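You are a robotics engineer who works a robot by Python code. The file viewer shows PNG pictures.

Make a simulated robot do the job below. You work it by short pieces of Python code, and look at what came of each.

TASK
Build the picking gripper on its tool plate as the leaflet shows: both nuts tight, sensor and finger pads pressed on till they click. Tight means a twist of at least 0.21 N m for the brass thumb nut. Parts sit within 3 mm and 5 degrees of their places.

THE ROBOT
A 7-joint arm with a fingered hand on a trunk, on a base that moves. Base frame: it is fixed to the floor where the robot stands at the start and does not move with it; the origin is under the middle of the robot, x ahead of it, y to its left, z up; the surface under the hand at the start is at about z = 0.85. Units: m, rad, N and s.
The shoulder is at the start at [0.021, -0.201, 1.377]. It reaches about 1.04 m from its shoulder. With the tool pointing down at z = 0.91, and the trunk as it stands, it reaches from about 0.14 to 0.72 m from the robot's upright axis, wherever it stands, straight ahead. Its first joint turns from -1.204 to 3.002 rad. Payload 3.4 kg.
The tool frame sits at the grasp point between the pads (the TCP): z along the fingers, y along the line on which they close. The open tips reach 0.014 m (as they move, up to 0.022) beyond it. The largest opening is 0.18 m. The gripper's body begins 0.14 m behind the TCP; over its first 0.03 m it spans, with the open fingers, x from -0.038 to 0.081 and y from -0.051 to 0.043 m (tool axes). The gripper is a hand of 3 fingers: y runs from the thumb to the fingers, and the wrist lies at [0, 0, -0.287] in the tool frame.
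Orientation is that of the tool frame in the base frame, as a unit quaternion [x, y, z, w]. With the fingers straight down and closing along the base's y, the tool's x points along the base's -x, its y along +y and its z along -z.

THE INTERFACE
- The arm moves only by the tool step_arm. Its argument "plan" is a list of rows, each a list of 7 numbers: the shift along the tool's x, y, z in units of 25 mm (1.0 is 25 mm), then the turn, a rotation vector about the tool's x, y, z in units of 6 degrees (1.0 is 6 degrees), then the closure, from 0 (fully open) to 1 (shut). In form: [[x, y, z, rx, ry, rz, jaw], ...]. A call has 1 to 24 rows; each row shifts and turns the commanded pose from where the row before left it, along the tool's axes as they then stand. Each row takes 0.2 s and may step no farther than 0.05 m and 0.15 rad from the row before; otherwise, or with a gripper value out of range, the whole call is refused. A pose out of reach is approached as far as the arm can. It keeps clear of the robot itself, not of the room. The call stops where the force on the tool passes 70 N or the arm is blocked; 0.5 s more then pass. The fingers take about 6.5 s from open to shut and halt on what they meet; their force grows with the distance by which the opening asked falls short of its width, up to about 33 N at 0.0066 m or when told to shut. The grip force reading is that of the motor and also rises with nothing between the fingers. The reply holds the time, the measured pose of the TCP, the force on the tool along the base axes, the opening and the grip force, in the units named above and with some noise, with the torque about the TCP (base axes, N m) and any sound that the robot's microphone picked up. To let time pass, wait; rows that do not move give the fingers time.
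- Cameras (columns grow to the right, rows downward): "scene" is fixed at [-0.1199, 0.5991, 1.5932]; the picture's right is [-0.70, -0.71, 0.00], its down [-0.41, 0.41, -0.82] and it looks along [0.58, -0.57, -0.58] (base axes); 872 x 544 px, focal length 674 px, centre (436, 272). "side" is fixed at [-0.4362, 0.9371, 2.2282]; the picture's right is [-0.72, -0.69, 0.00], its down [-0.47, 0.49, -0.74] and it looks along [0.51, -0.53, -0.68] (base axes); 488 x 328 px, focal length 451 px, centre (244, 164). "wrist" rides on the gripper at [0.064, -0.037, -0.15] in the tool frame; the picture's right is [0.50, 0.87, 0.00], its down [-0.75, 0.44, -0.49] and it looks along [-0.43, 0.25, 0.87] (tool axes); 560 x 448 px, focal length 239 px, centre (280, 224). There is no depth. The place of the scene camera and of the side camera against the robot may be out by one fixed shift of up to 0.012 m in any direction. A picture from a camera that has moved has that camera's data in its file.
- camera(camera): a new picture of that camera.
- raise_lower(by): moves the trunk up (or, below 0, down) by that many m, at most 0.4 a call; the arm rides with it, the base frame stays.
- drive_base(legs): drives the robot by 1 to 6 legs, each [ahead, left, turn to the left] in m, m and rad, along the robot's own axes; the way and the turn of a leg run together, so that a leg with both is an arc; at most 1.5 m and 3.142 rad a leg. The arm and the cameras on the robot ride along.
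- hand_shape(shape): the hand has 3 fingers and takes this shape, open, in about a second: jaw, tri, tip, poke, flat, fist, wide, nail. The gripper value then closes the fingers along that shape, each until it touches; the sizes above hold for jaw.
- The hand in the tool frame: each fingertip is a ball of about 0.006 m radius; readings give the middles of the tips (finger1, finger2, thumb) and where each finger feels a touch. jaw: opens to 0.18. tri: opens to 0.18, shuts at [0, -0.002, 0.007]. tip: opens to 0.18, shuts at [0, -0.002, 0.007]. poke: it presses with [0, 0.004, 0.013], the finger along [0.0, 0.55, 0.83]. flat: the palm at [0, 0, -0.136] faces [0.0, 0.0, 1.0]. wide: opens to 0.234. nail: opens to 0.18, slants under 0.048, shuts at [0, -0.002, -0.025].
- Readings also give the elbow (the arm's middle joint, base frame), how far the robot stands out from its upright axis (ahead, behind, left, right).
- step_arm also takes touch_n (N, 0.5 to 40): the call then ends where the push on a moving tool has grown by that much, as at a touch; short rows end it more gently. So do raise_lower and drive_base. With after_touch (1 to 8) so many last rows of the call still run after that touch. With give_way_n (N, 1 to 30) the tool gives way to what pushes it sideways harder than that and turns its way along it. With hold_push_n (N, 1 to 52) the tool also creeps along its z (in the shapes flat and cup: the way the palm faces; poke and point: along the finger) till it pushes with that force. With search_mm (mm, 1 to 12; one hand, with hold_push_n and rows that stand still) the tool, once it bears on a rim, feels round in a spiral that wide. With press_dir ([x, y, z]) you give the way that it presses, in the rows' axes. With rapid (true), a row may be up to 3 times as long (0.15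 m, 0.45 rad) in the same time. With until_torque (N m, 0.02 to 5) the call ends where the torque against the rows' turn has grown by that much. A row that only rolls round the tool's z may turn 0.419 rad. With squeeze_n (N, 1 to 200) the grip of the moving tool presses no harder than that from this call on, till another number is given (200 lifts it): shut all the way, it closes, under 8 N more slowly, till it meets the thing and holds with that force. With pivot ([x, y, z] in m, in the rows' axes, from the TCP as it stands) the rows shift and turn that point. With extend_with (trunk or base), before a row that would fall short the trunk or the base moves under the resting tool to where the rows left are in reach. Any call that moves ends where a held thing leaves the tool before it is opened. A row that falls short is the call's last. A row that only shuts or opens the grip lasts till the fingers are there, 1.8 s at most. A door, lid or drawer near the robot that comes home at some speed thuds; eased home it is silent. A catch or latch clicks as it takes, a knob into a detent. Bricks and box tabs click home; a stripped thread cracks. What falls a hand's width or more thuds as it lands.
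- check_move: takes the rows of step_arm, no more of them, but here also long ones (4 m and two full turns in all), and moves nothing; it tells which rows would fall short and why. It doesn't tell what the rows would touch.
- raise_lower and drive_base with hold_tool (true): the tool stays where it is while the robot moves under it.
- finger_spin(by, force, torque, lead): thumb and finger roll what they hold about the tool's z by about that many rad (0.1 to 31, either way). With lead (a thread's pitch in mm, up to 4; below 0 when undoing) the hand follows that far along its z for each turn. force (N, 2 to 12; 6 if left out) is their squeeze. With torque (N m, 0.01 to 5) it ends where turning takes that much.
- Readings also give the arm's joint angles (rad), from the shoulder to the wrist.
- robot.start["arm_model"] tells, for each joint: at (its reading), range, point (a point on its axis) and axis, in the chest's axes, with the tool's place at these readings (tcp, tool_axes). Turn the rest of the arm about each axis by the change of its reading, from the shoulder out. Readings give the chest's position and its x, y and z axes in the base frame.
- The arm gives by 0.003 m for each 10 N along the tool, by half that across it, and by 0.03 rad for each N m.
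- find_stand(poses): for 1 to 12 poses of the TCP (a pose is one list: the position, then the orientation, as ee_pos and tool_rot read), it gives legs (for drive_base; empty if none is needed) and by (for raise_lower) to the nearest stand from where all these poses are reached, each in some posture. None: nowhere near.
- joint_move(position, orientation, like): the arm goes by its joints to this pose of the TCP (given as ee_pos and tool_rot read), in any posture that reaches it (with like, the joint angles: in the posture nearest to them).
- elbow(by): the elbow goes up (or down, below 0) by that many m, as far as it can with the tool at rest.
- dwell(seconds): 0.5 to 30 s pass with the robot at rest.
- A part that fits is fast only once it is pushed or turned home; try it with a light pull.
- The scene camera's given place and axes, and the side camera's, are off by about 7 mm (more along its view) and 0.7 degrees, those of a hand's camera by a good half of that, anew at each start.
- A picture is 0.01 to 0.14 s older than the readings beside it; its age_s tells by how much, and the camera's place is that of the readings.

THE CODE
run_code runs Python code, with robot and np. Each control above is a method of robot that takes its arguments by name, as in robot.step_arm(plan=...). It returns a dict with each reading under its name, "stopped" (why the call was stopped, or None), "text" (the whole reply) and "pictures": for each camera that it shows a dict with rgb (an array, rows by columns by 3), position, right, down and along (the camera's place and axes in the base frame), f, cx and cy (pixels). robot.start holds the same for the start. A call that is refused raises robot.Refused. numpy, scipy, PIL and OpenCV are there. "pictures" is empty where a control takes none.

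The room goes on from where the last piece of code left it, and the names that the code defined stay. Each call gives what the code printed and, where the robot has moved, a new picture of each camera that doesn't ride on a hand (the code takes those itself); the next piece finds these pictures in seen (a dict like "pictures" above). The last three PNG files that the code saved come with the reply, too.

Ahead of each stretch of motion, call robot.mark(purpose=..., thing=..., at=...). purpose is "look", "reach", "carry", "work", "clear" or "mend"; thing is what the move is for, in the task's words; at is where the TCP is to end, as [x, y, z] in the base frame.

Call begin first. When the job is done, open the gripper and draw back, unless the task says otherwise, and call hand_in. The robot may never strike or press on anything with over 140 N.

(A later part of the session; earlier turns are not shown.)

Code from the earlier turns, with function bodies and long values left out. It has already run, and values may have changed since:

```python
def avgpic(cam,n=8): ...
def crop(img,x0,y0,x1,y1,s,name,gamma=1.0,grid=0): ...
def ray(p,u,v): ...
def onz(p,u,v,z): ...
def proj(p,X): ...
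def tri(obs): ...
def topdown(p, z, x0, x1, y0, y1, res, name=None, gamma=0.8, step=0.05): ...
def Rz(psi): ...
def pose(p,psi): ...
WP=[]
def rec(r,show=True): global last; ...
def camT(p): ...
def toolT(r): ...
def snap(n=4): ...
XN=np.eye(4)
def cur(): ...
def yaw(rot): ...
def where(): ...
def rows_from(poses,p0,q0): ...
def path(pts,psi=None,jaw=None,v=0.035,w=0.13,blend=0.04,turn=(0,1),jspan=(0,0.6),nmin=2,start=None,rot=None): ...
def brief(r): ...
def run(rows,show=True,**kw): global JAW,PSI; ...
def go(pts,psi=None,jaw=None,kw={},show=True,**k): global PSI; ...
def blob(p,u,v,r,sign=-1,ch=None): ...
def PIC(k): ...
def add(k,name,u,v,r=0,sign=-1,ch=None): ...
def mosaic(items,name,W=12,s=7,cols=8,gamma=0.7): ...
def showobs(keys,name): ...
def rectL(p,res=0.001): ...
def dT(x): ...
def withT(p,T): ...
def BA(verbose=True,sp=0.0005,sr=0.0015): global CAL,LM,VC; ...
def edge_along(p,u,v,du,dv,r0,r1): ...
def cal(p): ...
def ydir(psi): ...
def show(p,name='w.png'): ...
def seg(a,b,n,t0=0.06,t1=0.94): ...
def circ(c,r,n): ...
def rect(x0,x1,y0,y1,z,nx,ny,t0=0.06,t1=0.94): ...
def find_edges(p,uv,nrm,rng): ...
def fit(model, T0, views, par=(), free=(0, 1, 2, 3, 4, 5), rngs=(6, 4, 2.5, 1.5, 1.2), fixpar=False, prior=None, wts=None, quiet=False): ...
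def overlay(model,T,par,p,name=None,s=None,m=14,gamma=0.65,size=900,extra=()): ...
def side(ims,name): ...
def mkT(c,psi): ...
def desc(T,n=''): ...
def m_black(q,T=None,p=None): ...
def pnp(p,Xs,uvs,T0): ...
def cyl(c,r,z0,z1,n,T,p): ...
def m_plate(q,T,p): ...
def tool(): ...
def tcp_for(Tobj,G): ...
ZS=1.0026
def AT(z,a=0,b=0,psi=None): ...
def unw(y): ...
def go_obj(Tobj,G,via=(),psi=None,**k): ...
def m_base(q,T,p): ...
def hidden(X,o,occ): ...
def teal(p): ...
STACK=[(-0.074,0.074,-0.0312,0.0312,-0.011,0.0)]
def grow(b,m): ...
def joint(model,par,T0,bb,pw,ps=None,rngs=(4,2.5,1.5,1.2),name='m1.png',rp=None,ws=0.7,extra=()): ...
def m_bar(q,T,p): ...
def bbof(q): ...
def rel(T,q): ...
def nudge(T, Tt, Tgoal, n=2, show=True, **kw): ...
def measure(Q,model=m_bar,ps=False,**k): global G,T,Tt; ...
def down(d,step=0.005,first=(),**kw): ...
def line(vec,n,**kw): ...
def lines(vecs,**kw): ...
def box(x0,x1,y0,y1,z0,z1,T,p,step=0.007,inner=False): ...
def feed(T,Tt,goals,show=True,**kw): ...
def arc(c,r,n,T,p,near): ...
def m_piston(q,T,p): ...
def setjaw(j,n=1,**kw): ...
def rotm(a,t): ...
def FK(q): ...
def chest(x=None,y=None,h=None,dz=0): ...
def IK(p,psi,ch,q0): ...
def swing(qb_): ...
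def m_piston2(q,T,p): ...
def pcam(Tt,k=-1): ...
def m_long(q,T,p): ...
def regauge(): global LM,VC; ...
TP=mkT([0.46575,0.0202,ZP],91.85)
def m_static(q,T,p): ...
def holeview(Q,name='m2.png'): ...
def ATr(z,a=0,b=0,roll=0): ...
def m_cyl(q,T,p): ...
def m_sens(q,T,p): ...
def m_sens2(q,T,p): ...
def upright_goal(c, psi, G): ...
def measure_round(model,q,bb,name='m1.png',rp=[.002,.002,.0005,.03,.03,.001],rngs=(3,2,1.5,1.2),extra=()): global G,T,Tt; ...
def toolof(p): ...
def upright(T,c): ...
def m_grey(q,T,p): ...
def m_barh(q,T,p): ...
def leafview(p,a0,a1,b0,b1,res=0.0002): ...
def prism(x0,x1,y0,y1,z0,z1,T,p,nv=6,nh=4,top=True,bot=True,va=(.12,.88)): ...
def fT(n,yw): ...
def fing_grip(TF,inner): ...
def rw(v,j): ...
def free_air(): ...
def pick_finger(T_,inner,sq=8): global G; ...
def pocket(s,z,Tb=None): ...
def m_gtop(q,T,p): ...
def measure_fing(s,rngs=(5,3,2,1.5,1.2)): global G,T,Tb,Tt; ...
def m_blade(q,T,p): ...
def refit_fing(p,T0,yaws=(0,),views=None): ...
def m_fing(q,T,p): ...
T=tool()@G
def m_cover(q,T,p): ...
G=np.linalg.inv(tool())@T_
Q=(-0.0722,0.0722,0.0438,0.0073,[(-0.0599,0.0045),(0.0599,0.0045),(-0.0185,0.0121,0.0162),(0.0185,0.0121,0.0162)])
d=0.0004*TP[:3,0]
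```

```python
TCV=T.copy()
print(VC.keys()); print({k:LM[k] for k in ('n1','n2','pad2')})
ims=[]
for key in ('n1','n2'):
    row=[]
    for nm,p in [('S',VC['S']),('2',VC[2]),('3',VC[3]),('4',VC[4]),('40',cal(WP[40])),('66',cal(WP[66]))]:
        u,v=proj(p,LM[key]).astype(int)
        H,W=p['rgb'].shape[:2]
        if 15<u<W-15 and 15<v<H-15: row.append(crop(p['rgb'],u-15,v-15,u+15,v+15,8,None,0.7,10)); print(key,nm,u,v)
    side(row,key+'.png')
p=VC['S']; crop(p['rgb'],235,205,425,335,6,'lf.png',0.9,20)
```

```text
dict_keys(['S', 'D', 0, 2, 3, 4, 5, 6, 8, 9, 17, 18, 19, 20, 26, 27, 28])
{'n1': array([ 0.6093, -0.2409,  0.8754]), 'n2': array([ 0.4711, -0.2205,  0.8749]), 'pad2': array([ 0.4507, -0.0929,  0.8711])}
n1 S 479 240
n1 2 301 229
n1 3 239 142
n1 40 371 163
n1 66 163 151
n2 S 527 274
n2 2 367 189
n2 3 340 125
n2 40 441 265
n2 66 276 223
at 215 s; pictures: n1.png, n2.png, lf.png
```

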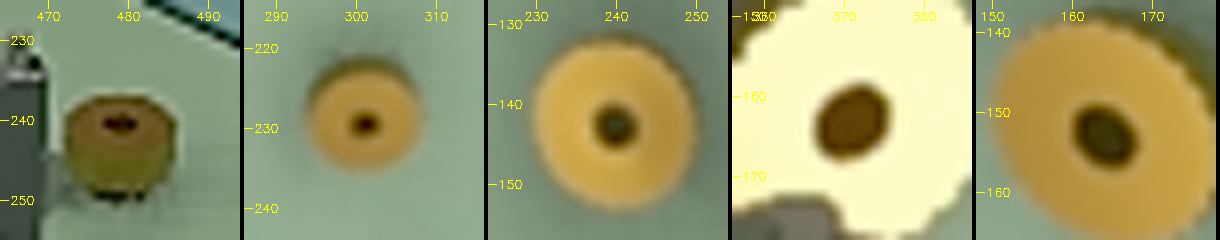

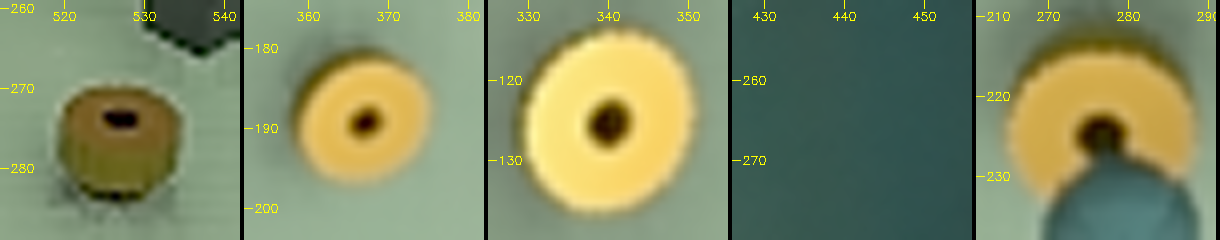

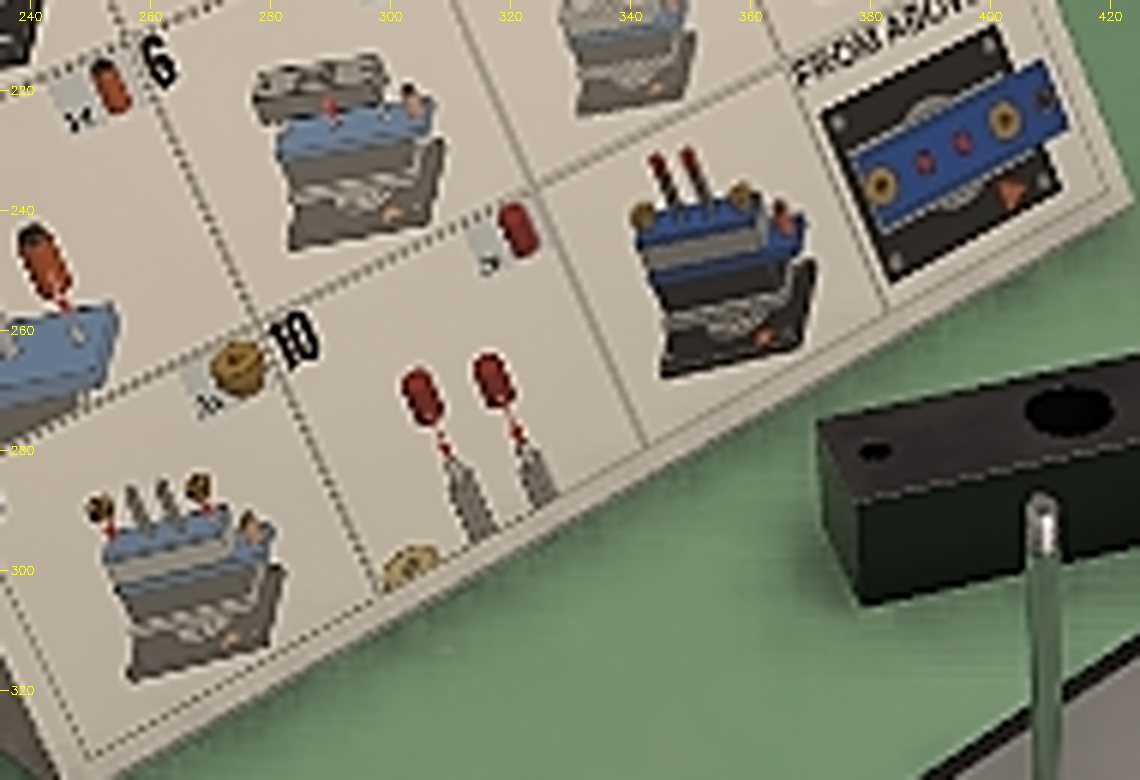

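```python
ps=cal(avgpic('scene',10)); crop(ps['rgb'],505,255,550,300,16,'a.png',0.6,5)
```

```text
at 215 s; pictures: a.png
```

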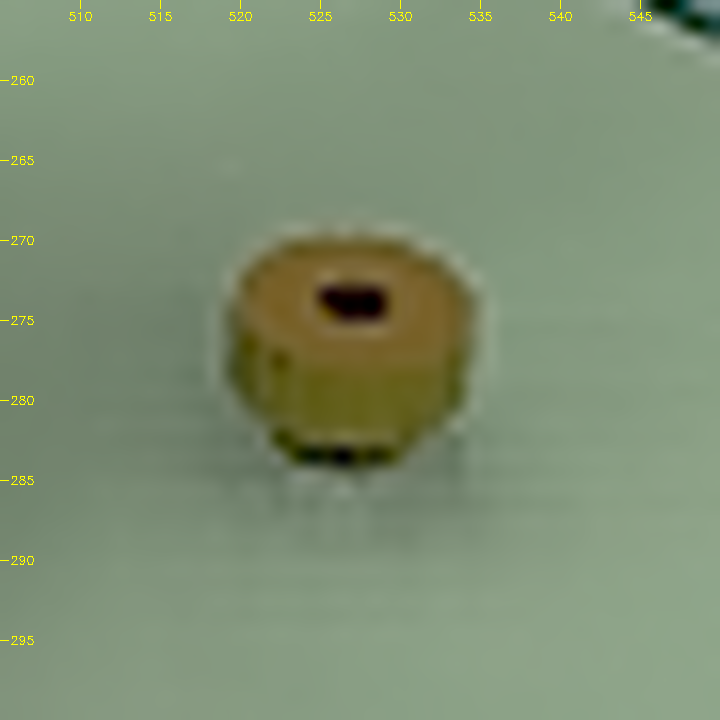

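```python
def m_nut(q,T,p):
    r,h,rh=q[:3]   # frame at top centre
    M=circ([0,0,0],r,28) if p['f']<300 else arc([0,0,0],r,9,T,p,False)+cyl([0,0],r,-h+0.001,-0.001,5,T,p)+arc([0,0,-h],r,9,T,p,True)
    if p['f']<300: M+=circ([0,0,0],rh,14)
    return M
w40,w66=cal(WP[40]),cal(WP[66])
TN1,qn=fit(m_nut,mkT(LM['n1'],0),[VC['S'],VC[2],VC[3],w40,w66],[0.0137,0.010,0.0035],free=(0,1,2),rngs=(2.5,1.5,1.2)); desc(TN1)
TN2,qn2=fit(m_nut,mkT(LM['n2'],0),[VC['S'],VC[2],VC[3],w66,ps],qn,free=(0,1,2),rngs=(2.5,1.5,1.2)); desc(TN2)
side([overlay(m_nut,TN1,qn,p,size=330,m=6) for p in (VC['S'],VC[3],w40,w66)],'a.png')
side([overlay(m_nut,TN2,qn2,p,size=330,m=6) for p in (ps,VC[3],VC[2],w66)],'b.png')
```

```text
fit: n 184 med 0.19 par [0.0139 0.0098 0.0038]
 pos [ 0.6094 -0.2406  0.8746] yaw,pitch,roll [0. 0. 0.]
fit: n 181 med 0.18 par [0.014  0.01   0.0036]
 pos [ 0.4709 -0.2205  0.875 ] yaw,pitch,roll [0. 0. 0.]
at 215 s; pictures: a.png, b.png
```

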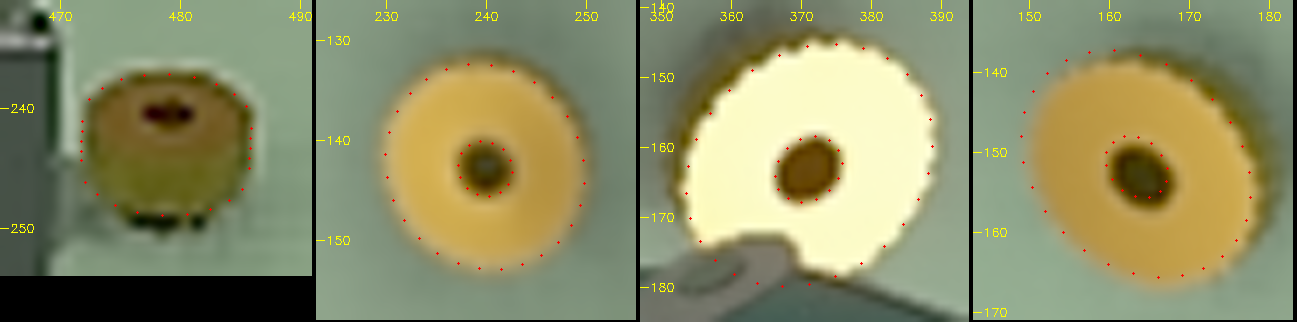

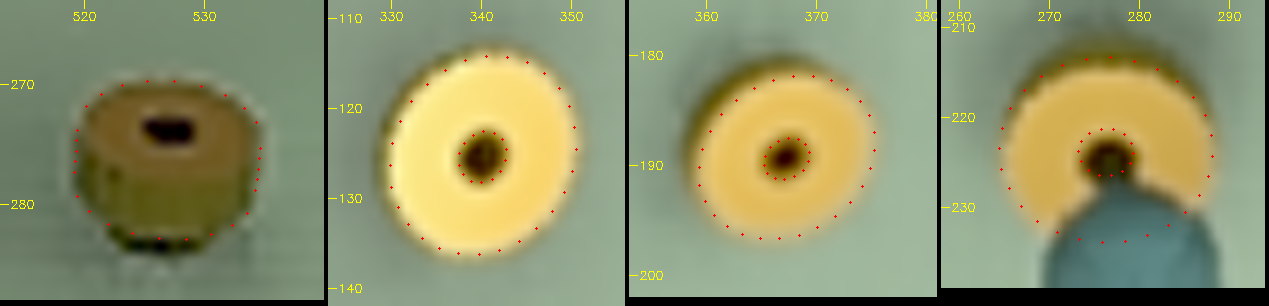

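```python
STACK[-1]=(-0.0725,0.0725,-0.0212,0.0227,0.0533,0.0900)
qn=np.array([0.01395,0.010,0.0036])
robot.mark(purpose='clear',thing='blue cover',at=[0.453,0.02,1.09])
try:
    r=rec(robot.hand_shape(shape='tip'),False); brief(r); JAW=0.0; okk=True
except robot.Refused as e:
    print('refused',e); okk=False
if okk and not r['stopped'] and r['opening']>0.1:
    c=TN2[:3,3]
    robot.mark(purpose='reach',thing='brass thumb nut',at=[float(c[0]),float(c[1]),0.870])
    r=go([[0.453,0.02,1.10],[c[0],c[1],1.07],[c[0],c[1],0.905]],psi=75,jaw=0.76,v=0.024,blend=[0.05,0.08],turn=(0.25,0.8),jspan=(0.0,1),kw=dict(squeeze_n=10))
    p=cal(snap()); show(p)
```

```text
clock: 215.7 | ee_pos: [0.4527, 0.0207, 0.9859] | contact_force: [0.0, 0.6, -0.8] | wrist_torque: [0.04, 0.0, 0.0] | opening: 0.1795 | grasp_force: 0.1 | fingertips: [[0.0805, 0.0474, 0.0083], [-0.0817, 0.0464, 0.0083], [0.0002, -0.0949, 0.0082]] | joint angles: [1.894, 0.876, -1.93, 2.175, -1.489, 1.368, 1.524] | elbow: [0.4726, -0.3225, 1.3481]
clock: 220.5 | ee_pos: [0.4716, -0.2187, 0.9016] | contact_force: [1.1, -0.3, 0.0] | wrist_torque: [-0.02, 0.02, 0.02] | opening: 0.0436 | grasp_force: 0.0 | fingertips: [[0.0239, 0.0142, 0.0084], [-0.024, 0.0134, 0.0073], [0.0004, -0.0286, 0.0069]] | joint angles: [1.868, 1.623, -2.089, 2.164, -1.721, 1.379, 1.11] | elbow: [0.2646, -0.4952, 1.2671] | joints allow a turn about the tool's z of: [1.92, -4.014]
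TCP [ 0.471  -0.2196  0.9026] yaw 75.06 z axis [-0.0022  0.0037 -1.    ]
WP 83 cam in tool [ 0.065  -0.0368 -0.151 ] [-0.4663 -0.2687  1.02  ]
at 221 s; pictures: scene, side, w.png
```

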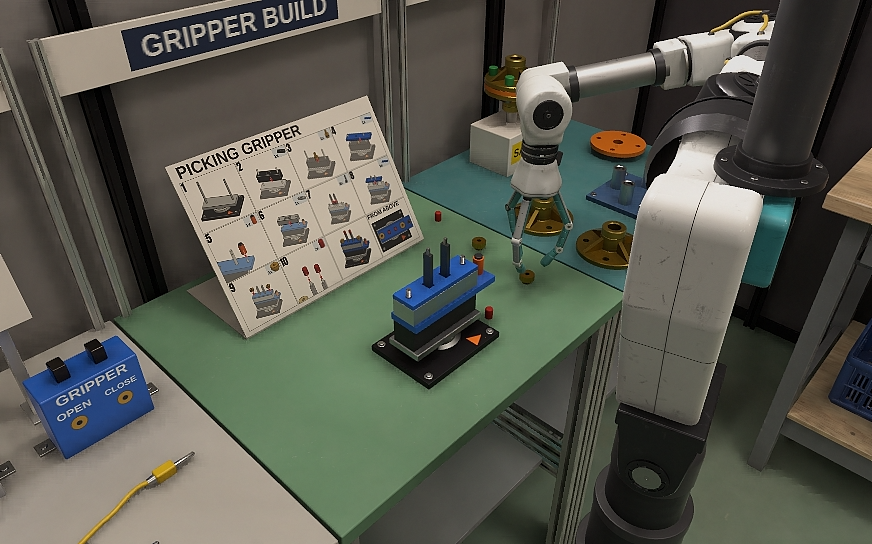

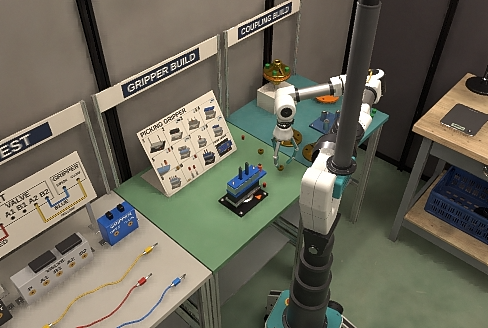

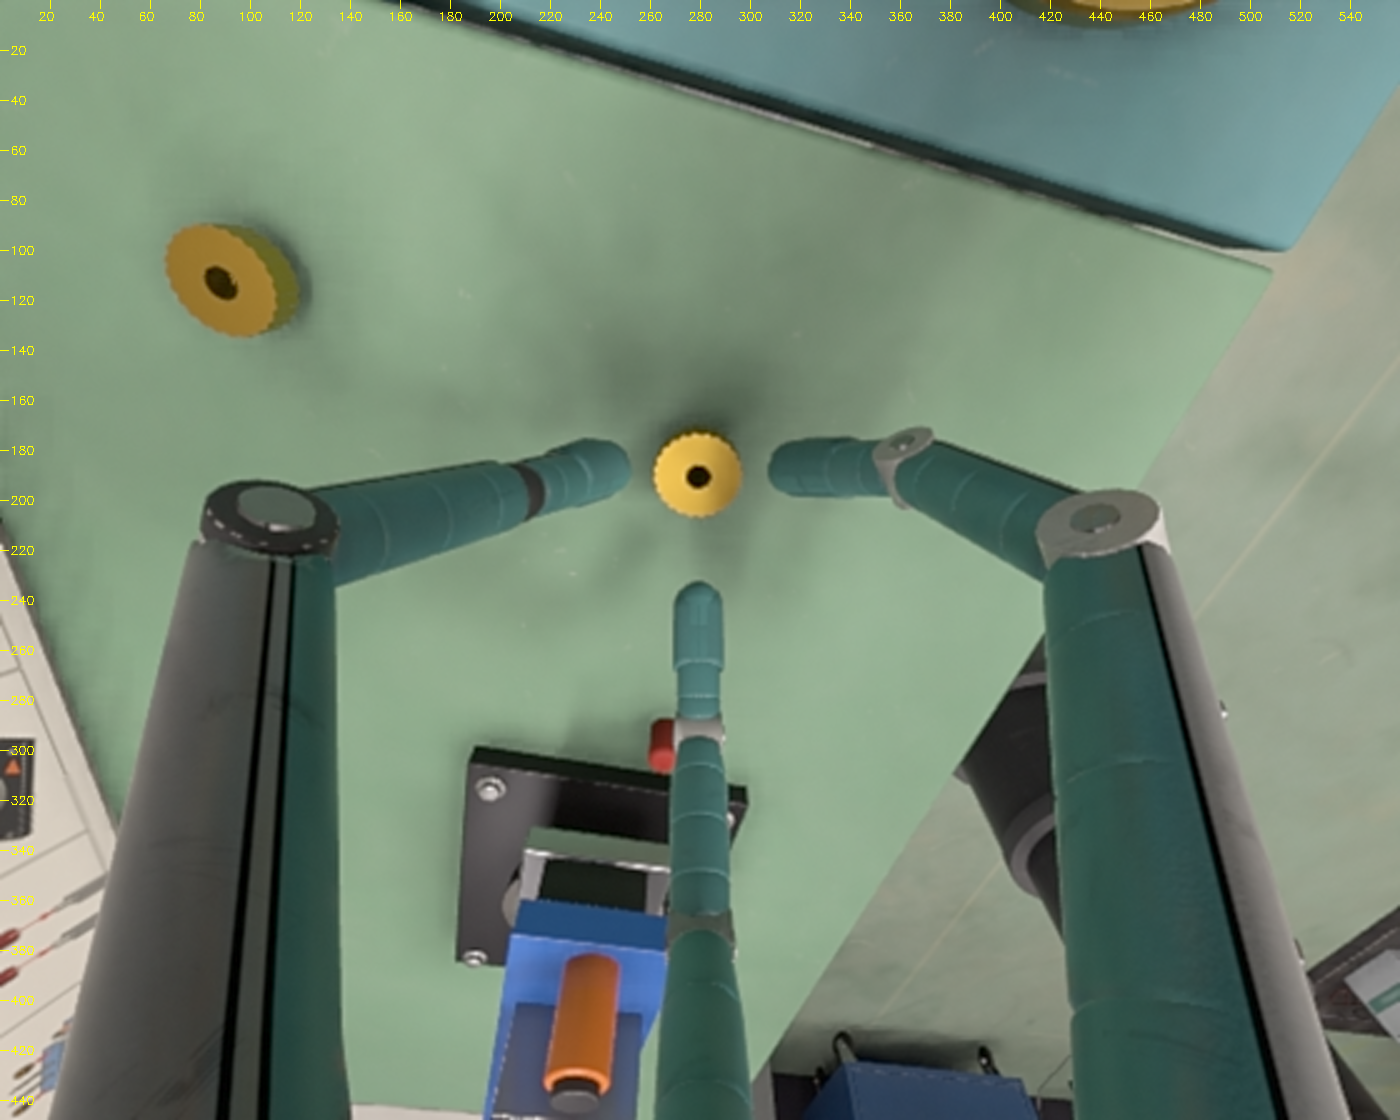

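```python
def tool_of(p): return camT(p)@np.linalg.inv(dT(CAL['W']))@np.linalg.inv(XN)
Tn,_=fit(m_nut,TN2,[p],qn,free=(0,1),fixpar=True,rngs=(4,2.5,1.5)); desc(Tn)
Tt=tool_of(p); print(Tt[:3,3]); d=Tn[:3,3]-Tt[:3,3]; print(d)
zt=np.mean([Tt[2,3],cur()[0][2]])
dz=0.8700-zt; print(dz)
r=lines([[d[0]/2,d[1]/2,dz*0.2]]*2+[[0,0,dz*0.15]]*4,touch_n=3)
print(free_air(), cur()[0])
p=cal(snap()); Tn,_=fit(m_nut,Tn,[p],qn,free=(0,1),fixpar=True,rngs=(4,2.5,1.5)); Tt=tool_of(p); print(Tn[:3,3]-Tt[:3,3], Tt[:3,3])
if free_air() and abs(Tt[2,3]-0.87)<0.0012:
    r=setjaw(1.0,1,squeeze_n=8)
p=cal(snap()); ps=cal(avgpic('scene',5))
side([crop(p['rgb'],230,150,330,250,6,None,0.8,10),crop(ps['rgb'],497,240,557,300,10,None,0.7,10)],'a.png')
```

```text
fit: n 42 med 0.25 par 
 pos [ 0.4715 -0.2207  0.875 ] yaw,pitch,roll [0. 0. 0.]
[ 0.471  -0.2196  0.9026]
[ 0.0005 -0.0012 -0.0276]
-0.03260896644029376
clock: 222.4 | ee_pos: [0.4693, -0.2204, 0.8706] | contact_force: [0.1, 0.6, -0.7] | wrist_torque: [0.03, 0.0, -0.02] | opening: 0.0436 | grasp_force: 0.1 | fingertips: [[0.0239, 0.0142, 0.0084], [-0.024, 0.0134, 0.0073], [0.0004, -0.0286, 0.0069]] | joint angles: [1.806, 1.599, -2.126, 2.14, -1.766, 1.29, 1.122] | elbow: [0.2729, -0.4955, 1.2647] | joints allow a turn about the tool's z of: [1.745, -4.014]
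True [ 0.4696 -0.222   0.8716]
WP 84 cam in tool [ 0.0656 -0.0382 -0.1508] [-0.469  -0.2683  1.0224]
fit: n 42 med 0.31 par 
[0.0015 0.0004 0.0034] [ 0.4696 -0.222   0.8716]
WP 85 cam in tool [ 0.0656 -0.0382 -0.1508] [-0.469  -0.2683  1.0224]
at 222 s; pictures: scene, side, a.png
```

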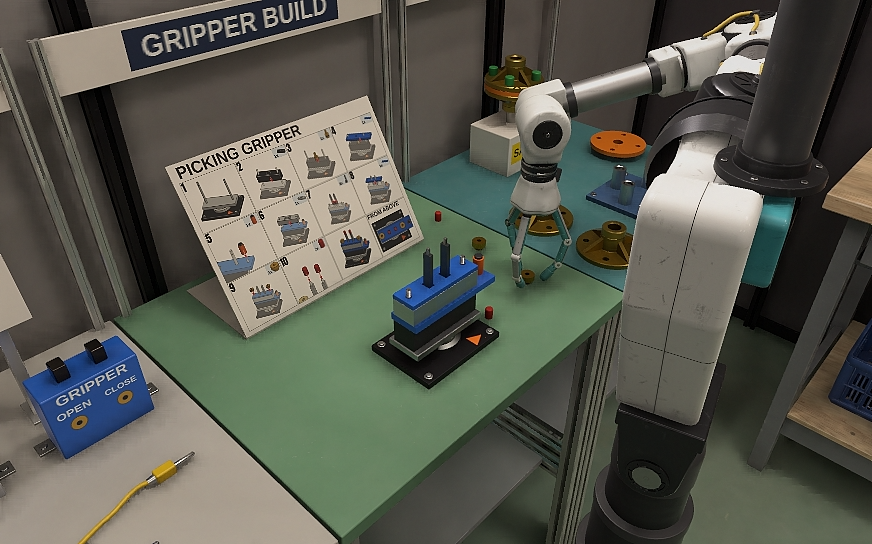

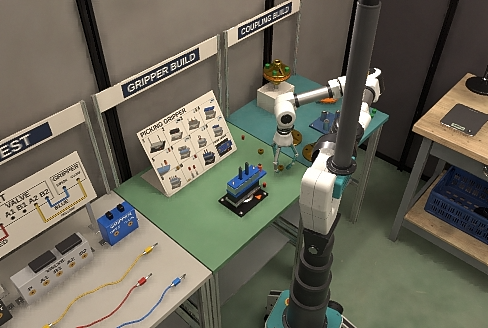

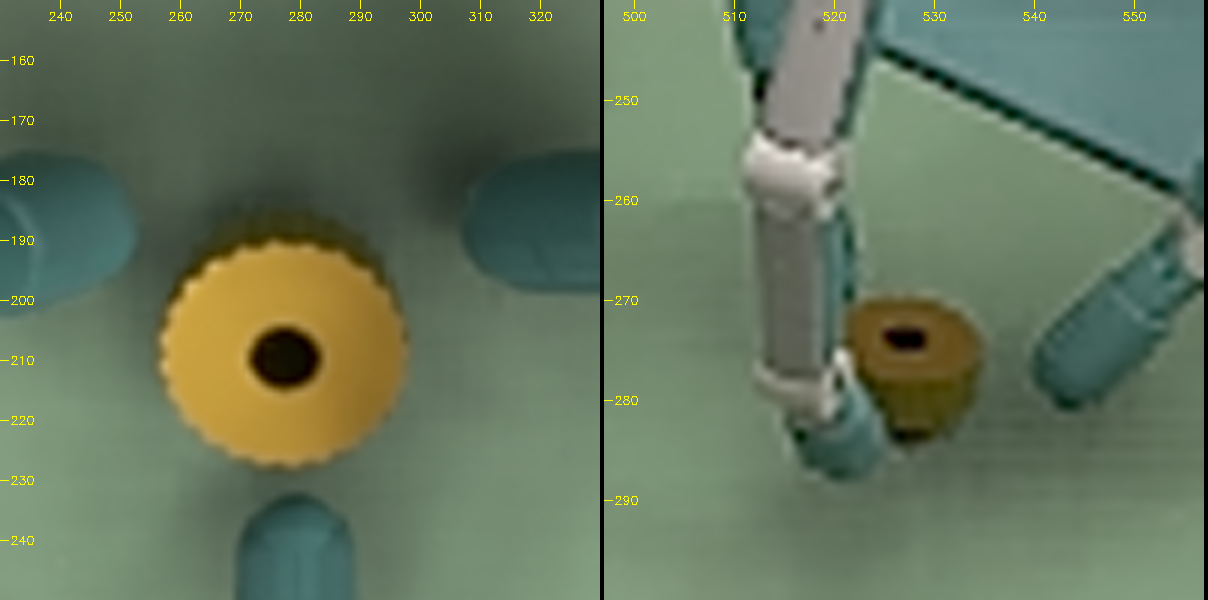

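```python
q=cur()[1]
r=run([[*map(float,q.inv().apply([0.0011,0.0004,-0.0006])/0.025),0,0,0,1.0],[0,0,0,0,0,0,1.0]],squeeze_n=10)
p=cal(snap()); ps=cal(avgpic('scene',5))
Tn,_=fit(m_nut,Tn,[p],qn,free=(0,1),fixpar=True,rngs=(4,2.5,1.5)); Tt=tool_of(p); print(Tn[:3,3]-Tt[:3,3], Tt[:3,3])
Tn3,_=fit(m_nut,Tn,[p],qn,free=(0,1,3,4),rngs=(2.5,1.5)); desc(Tn3)
G=np.linalg.inv(Tt)@Tn; print(G)
side([crop(p['rgb'],230,150,330,250,6,None,0.8,10),crop(ps['rgb'],497,240,557,300,10,None,0.7,10)],'a.png')
```

```text
clock: 223.4 | ee_pos: [0.4712, -0.2206, 0.8704] | contact_force: [-1.0, -0.8, 1.0] | wrist_torque: [0.02, 0.0, -0.01] | opening: 0.0242 | grasp_force: 5.4 | fingertips: [[0.0157, 0.0085, 0.0087], [-0.0167, 0.0102, 0.0085], [0.0004, -0.0194, 0.007]] | touch: [[0.0119, 0.0059, 0.0083], [-0.0122, 0.0068, 0.0078], [-0.0012, -0.0135, 0.0066]] | joint angles: [1.803, 1.593, -2.128, 2.135, -1.766, 1.285, 1.122] | elbow: [0.2734, -0.4973, 1.2664] | joints allow a turn about the tool's z of: [1.92, -4.014]
WP 86 cam in tool [ 0.0652 -0.0363 -0.1512] [-0.4676 -0.2708  1.0223]
fit: n 42 med 0.36 par 
[0.0004 0.0011 0.0032] [ 0.4702 -0.2212  0.8718]
fit: n 42 med 0.12 par [ 0.0139 -0.0221  0.004 ]
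 pos [ 0.4704 -0.2201  0.875 ] yaw,pitch,roll [-0.02 -1.32  1.81]
[[-0.2603 -0.9655 -0.005  -0.0012]
 [-0.9655  0.2603  0.0037 -0.0001]
 [-0.0023  0.0058 -1.     -0.0032]
 [ 0.      0.      0.      1.    ]]
at 223 s; pictures: scene, side, a.png
```

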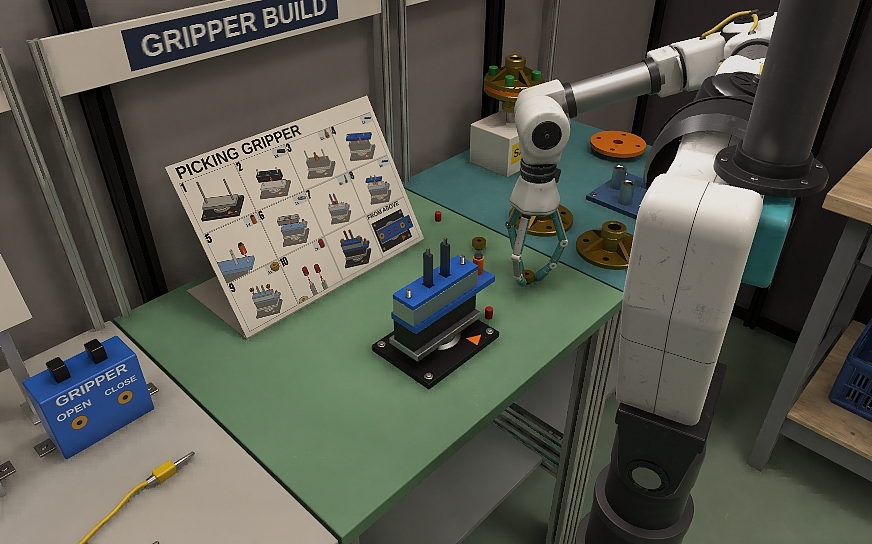

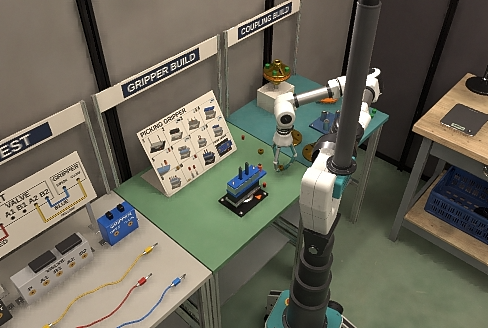

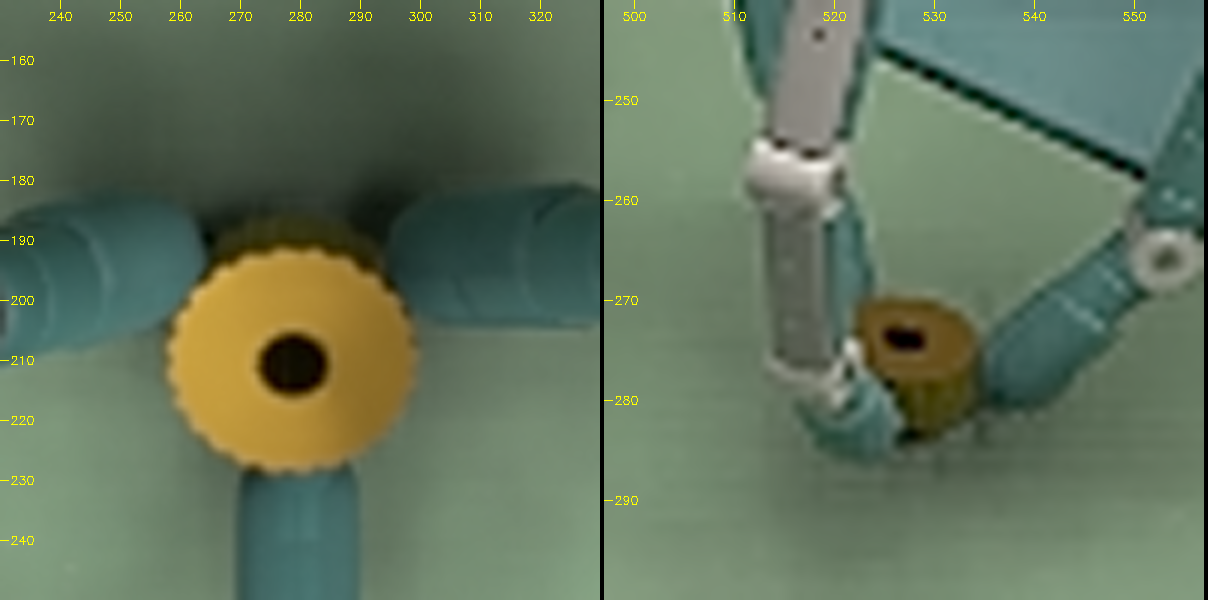

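```python
HN=0.0175
sL=AT(ZS,0.0599,0.0003)[:3,3]; sR=AT(ZS,-0.0599,0.0005)[:3,3]
G[2,3]=-0.0040
t,q=tcp_for(upright_goal(sL+[0,0,HN+0.006],75,G),G); print(t,yaw(q))
robot.mark(purpose='carry',thing='brass thumb nut',at=[float(t[0]),float(t[1]),1.014])
p0=cur()[0]
r=go([[p0[0],p0[1],1.095],[t[0],t[1]+0.002,1.11],t],psi=yaw(q),rot=q,v=0.03,blend=[0.10,0.035],turn=(0.2,0.8))
def m_nut2(q,T,p):
    r,h,rh=q[:3]
    if p['f']<300: return circ([0,0,0],r,36)+circ([0,0,0],rh,18)+arc([0,0,-h],r,9,T,p,True)[2:-2]
    return arc([0,0,0],r,9,T,p,False)+cyl([0,0],r,-h+0.001,-0.001,5,T,p)+arc([0,0,-h],r,9,T,p,True)
bbn=[-0.014,0.014,-0.014,0.014,-HN,0]
qn=np.array([0.0139,0.010,0.0039])
measure_round(m_nut2,qn,bbn,rp=[.002,.002,.001,.04,.04,.001],extra=[sL,sR])
print('bottom - stud mm',((T@[0,0,-HN,1])[:3]-sL)*1000)
```

```text
[0.4631 0.079  1.0221] 74.99947490525075
clock: 228.1 | ee_pos: [0.4658, 0.0822, 1.0193] | contact_force: [0.2, 0.2, 0.8] | wrist_torque: [0.03, -0.01, 0.01] | opening: 0.0256 | grasp_force: 6.7 | fingertips: [[0.0135, 0.0092, 0.0072], [-0.0157, 0.0089, 0.0072], [0.0003, -0.0183, 0.0052]] | touch: [[0.0105, 0.0055, 0.0068], [-0.0128, 0.0083, 0.0066], [-0.0011, -0.0139, 0.0066]] | joint angles: [1.897, 0.717, -1.85, 2.047, -1.4, 1.4, 1.834] | elbow: [0.4948, -0.2693, 1.362] | joints allow a turn about the tool's z of: [1.222, -4.712]
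TCP [0.464  0.0807 1.0204] yaw 75.00 z axis [-0.0026  0.0047 -1.    ]
WP 87 cam in tool [ 0.066  -0.0359 -0.151 ] [-0.4672 -0.2694  1.0211]
edges [115, 47, 10] tool corr [-0.      0.0006  0.0001 -0.0001  0.0014  0.0001]
shift in hand pos [-0.0001  0.0002 -0.0001] yaw,pitch,roll [ 0.   -0.1  -0.41]
 pos [0.4638 0.0821 1.0242] yaw,pitch,roll [ 0.08 -0.05 -0.55]
bottom - stud mm [0.2686 1.9062 4.1389]
at 228 s; pictures: scene, side, m1.png
```

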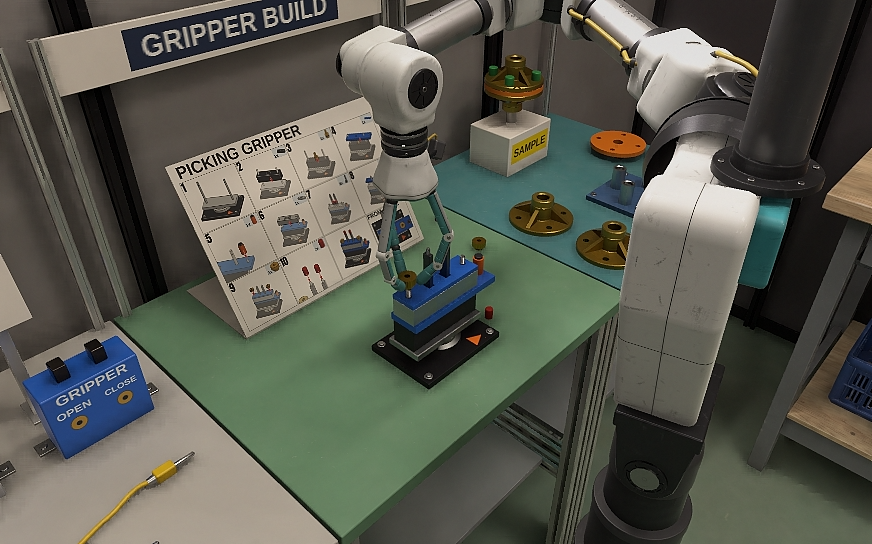

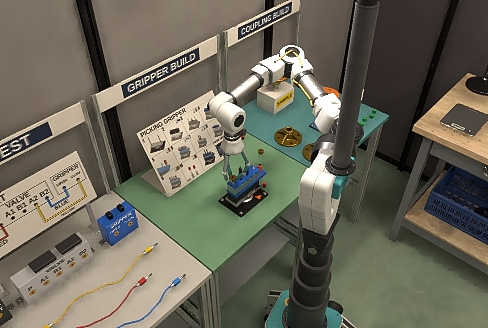

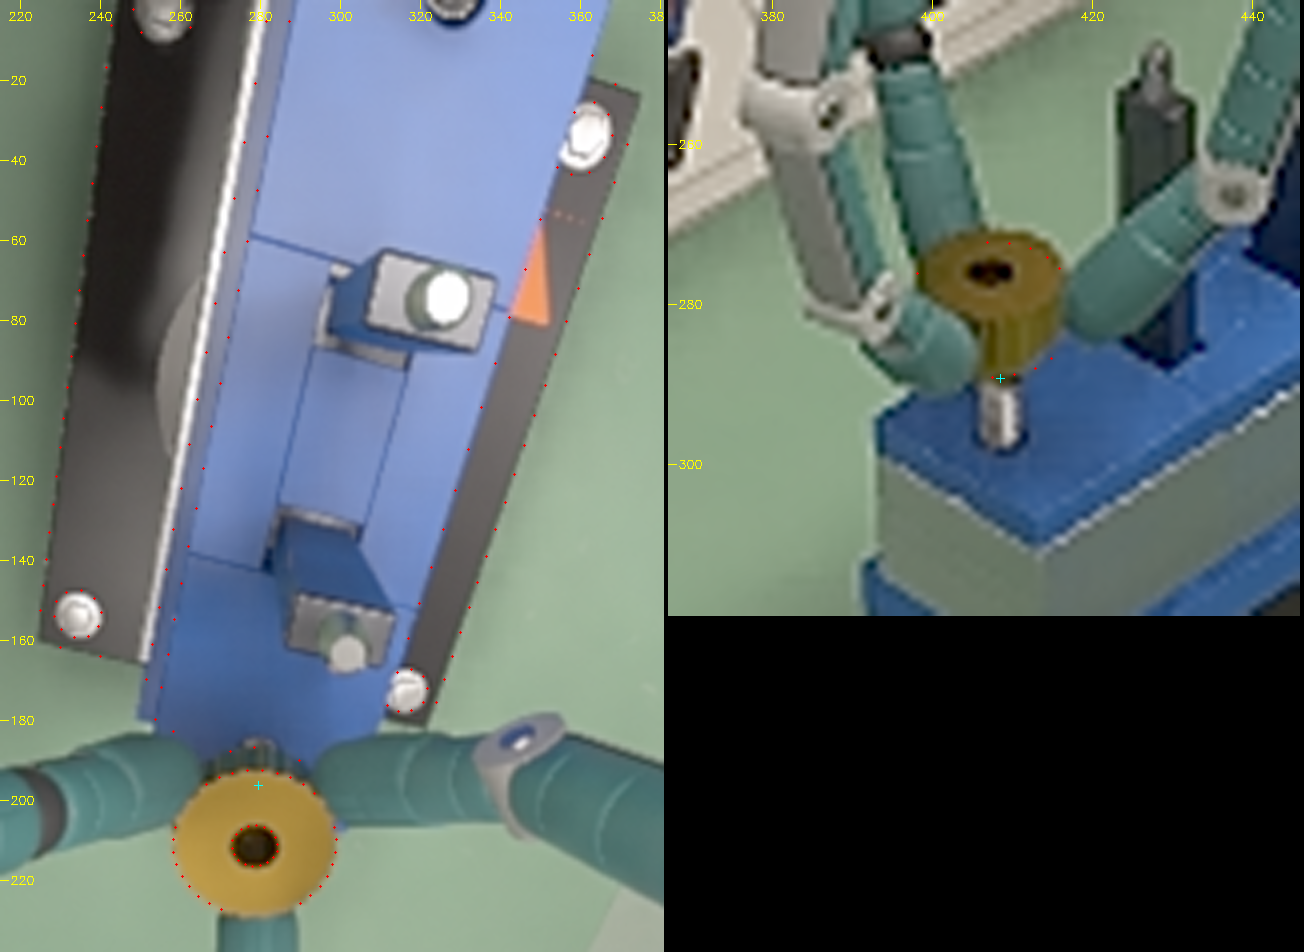

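```python
e=(T@[0,0,-HN,1])[:3]-sL
r=lines([[-e[0],-e[1],-0.001]]+[[0,0,-0.001]]*9,touch_n=2.5)
measure_round(m_nut2,qn,bbn,rp=[.002,.002,.001,.04,.04,.001],extra=[sL,sR])
print('bottom - stud mm',((T@[0,0,-HN,1])[:3]-sL)*1000)
```

```text
clock: 230.5 | ee_pos: [0.4627, 0.0787, 1.0124] | contact_force: [-0.2, 3.3, -0.9] | wrist_torque: [0.03, -0.04, 0.02] | opening: 0.0261 | grasp_force: 8.0 | fingertips: [[0.0135, 0.0092, 0.0072], [-0.0157, 0.0089, 0.0072], [0.0003, -0.0183, 0.0052]] | touch: [[0.0102, 0.0063, 0.0074], [-0.0116, 0.0086, 0.0071], [-0.0009, -0.0143, 0.0063]] | joint angles: [1.902, 0.724, -1.873, 2.054, -1.408, 1.381, 1.833] | elbow: [0.4969, -0.272, 1.3619] | joints allow a turn about the tool's z of: [1.222, -4.712] | stopped in row 9: the force on the tool changed by as much as was asked; the commanded pose now lies on the row's line, as far along as the tool got
WP 88 cam in tool [ 0.0642 -0.0379 -0.1508] [-0.4663 -0.2697  1.0209]
edges [109, 47, 9] tool corr [ 0.0004  0.0003  0.0003 -0.0001  0.0008 -0.0006]
shift in hand pos [-0.0001 -0.0002  0.0005] yaw,pitch,roll [-0.   -0.51  0.39]
 pos [0.4632 0.0792 1.0174] yaw,pitch,roll [ 0.13 -0.55 -0.06]
bottom - stud mm [-0.1093 -0.8799 -2.7324]
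at 231 s; pictures: scene, side, m1.png
```

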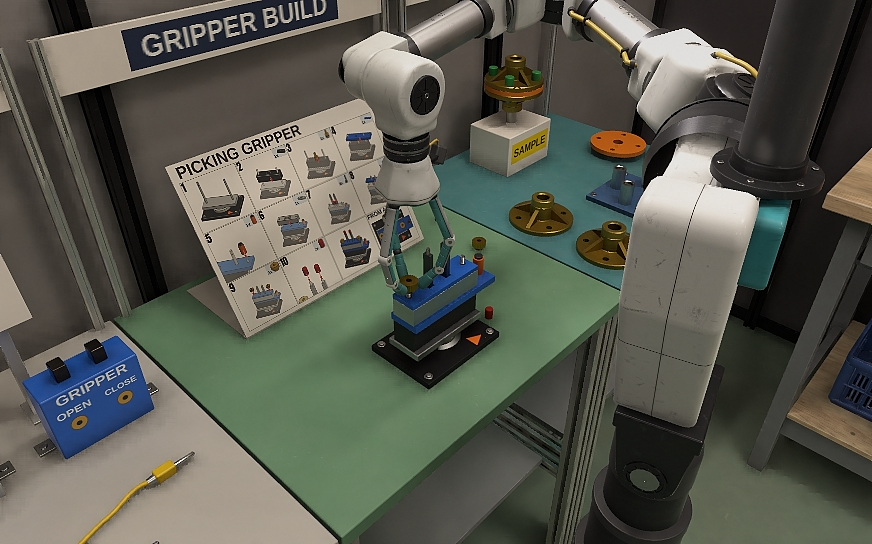

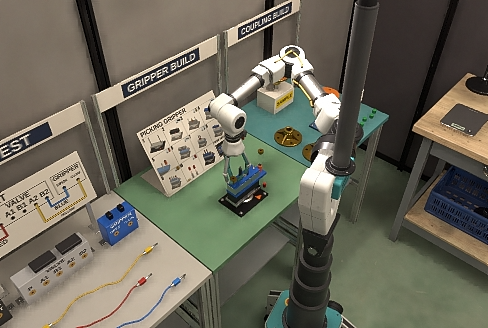

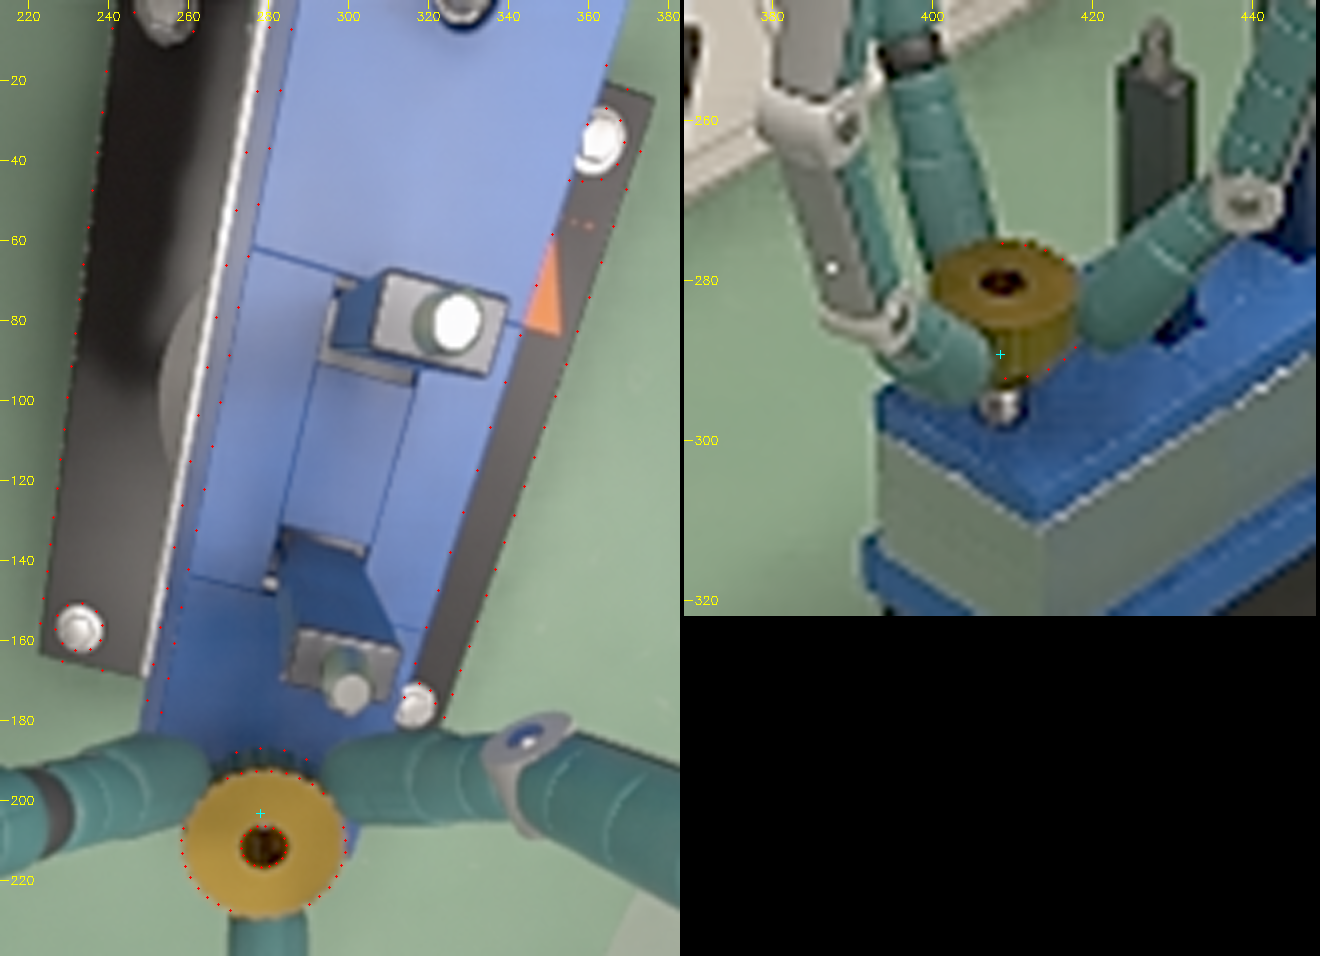

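```python
r=lines([[0,0.0008,-0.0006]]+[[0,0,-0.0007]]*7,touch_n=3)
measure_round(m_nut2,qn,bbn,rp=[.002,.002,.001,.04,.04,.001],extra=[sL,sR])
print('bottom - stud mm',((T@[0,0,-HN,1])[:3]-sL)*1000)
```

```text
clock: 232.3 | ee_pos: [0.4638, 0.0799, 1.0085] | contact_force: [-0.5, 0.4, -0.1] | wrist_torque: [-0.02, 0.02, 0.0] | opening: 0.0258 | grasp_force: 7.1 | fingertips: [[0.0151, 0.0092, 0.0075], [-0.0157, 0.0089, 0.0072], [0.0003, -0.0183, 0.0052]] | touch: [[0.0111, 0.0059, 0.007], [-0.0112, 0.008, 0.0069], [-0.0008, -0.0146, 0.0065]] | joint angles: [1.895, 0.721, -1.876, 2.054, -1.415, 1.377, 1.834] | elbow: [0.4942, -0.2655, 1.3635] | joints allow a turn about the tool's z of: [1.222, -4.712]
WP 89 cam in tool [ 0.0645 -0.0388 -0.1515] [-0.4684 -0.272   1.0205]
edges [110, 46, 9] tool corr [ 0.0015  0.0017  0.0007 -0.0001  0.0028 -0.0002]
shift in hand pos [-0.0001 -0.0004  0.0003] yaw,pitch,roll [-0.   -0.81  0.62]
 pos [0.4634 0.0793 1.0143] yaw,pitch,roll [ 0.1  -1.4   0.53]
bottom - stud mm [ 0.3197 -0.6344 -5.7899]
at 232 s; pictures: scene, side, m1.png
```

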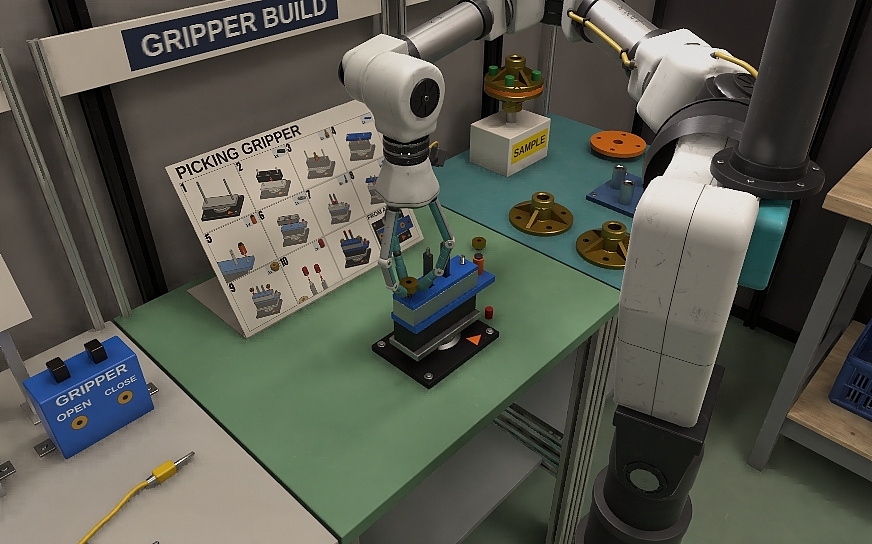

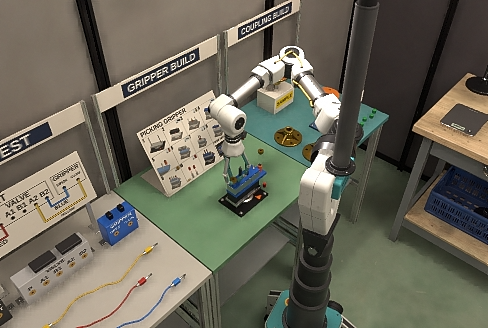

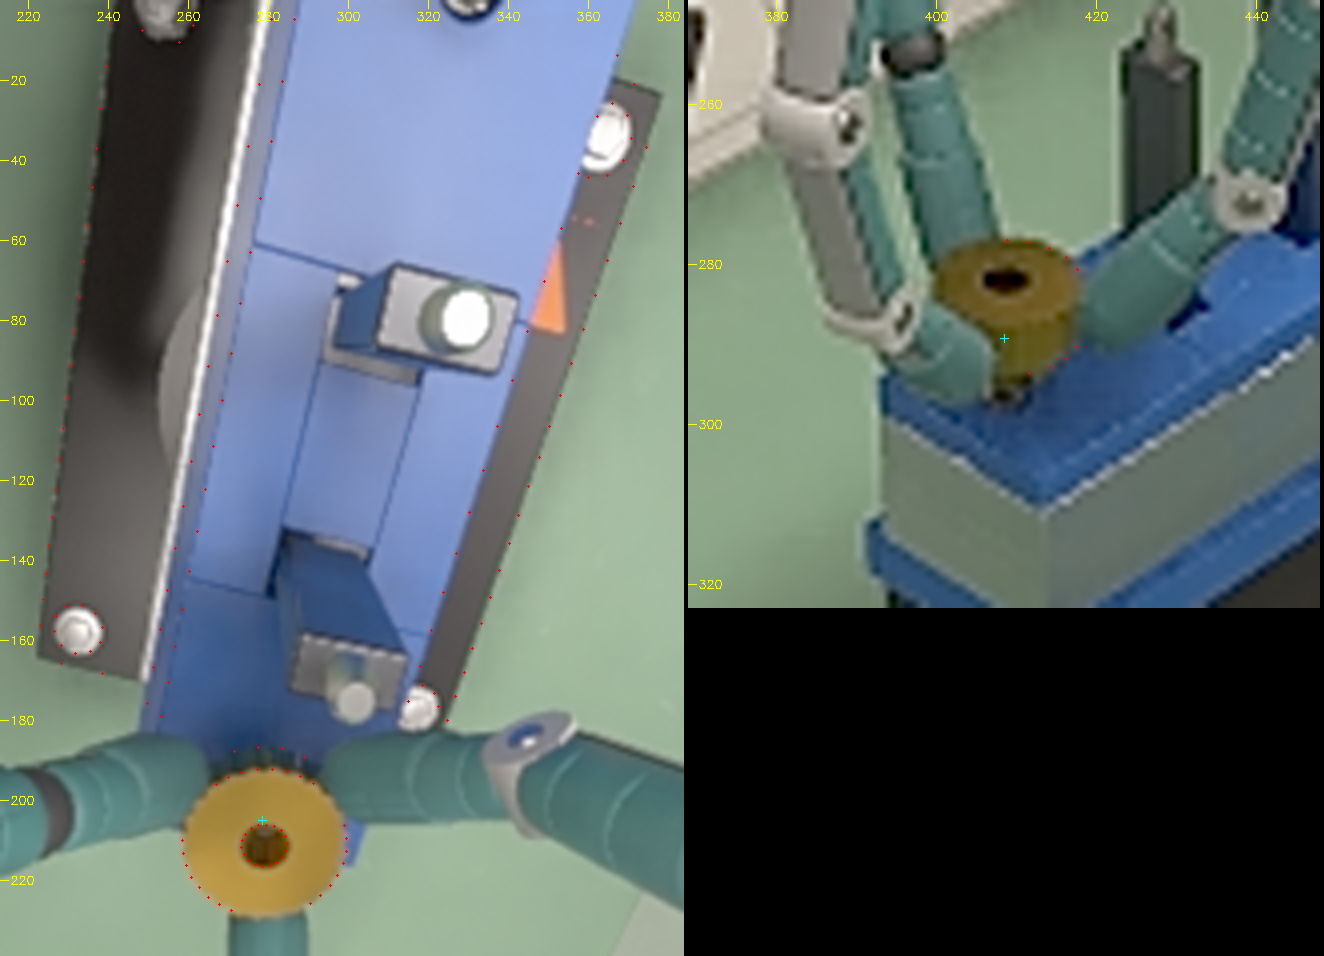

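```python
r=lines([[0,0,-0.0008]]*12,touch_n=2.5)
measure_round(m_nut2,qn,bbn,rp=[.002,.002,.001,.02,.02,.001],extra=[sL,sR])
print('bottom - stud mm',((T@[0,0,-HN,1])[:3]-sL)*1000)
```

```text
clock: 233.6 | ee_pos: [0.4632, 0.0791, 1.0066] | contact_force: [-0.5, 3.7, -1.0] | wrist_torque: [-0.01, -0.02, -0.01] | opening: 0.025 | grasp_force: 7.9 | fingertips: [[0.0137, 0.0076, 0.0068], [-0.0157, 0.0089, 0.0072], [-0.0002, -0.0175, 0.0073]] | touch: [[0.011, 0.006, 0.0071], [-0.0112, 0.0079, 0.0074], [-0.0003, -0.0139, 0.0067]] | joint angles: [1.89, 0.721, -1.878, 2.054, -1.421, 1.374, 1.836] | elbow: [0.4924, -0.2686, 1.3587] | joints allow a turn about the tool's z of: [1.222, -4.712] | stopped in row 4: the force on the tool changed by as much as was asked; the commanded pose now lies on the row's line, as far along as the tool got
WP 90 cam in tool [ 0.064  -0.0374 -0.1499] [-0.4682 -0.2688  1.0218]
edges [103, 47, 7] tool corr [ 0.0004  0.0003 -0.0001  0.001   0.0007 -0.0006]
shift in hand pos [ 0.0005  0.0002 -0.0001] yaw,pitch,roll [-0.    0.09 -0.02]
 pos [0.4635 0.0798 1.0113] yaw,pitch,roll [ 0.1  -1.27  0.47]
bottom - stud mm [ 0.3415 -0.125  -8.7605]
at 234 s; pictures: scene, side, m1.png
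```

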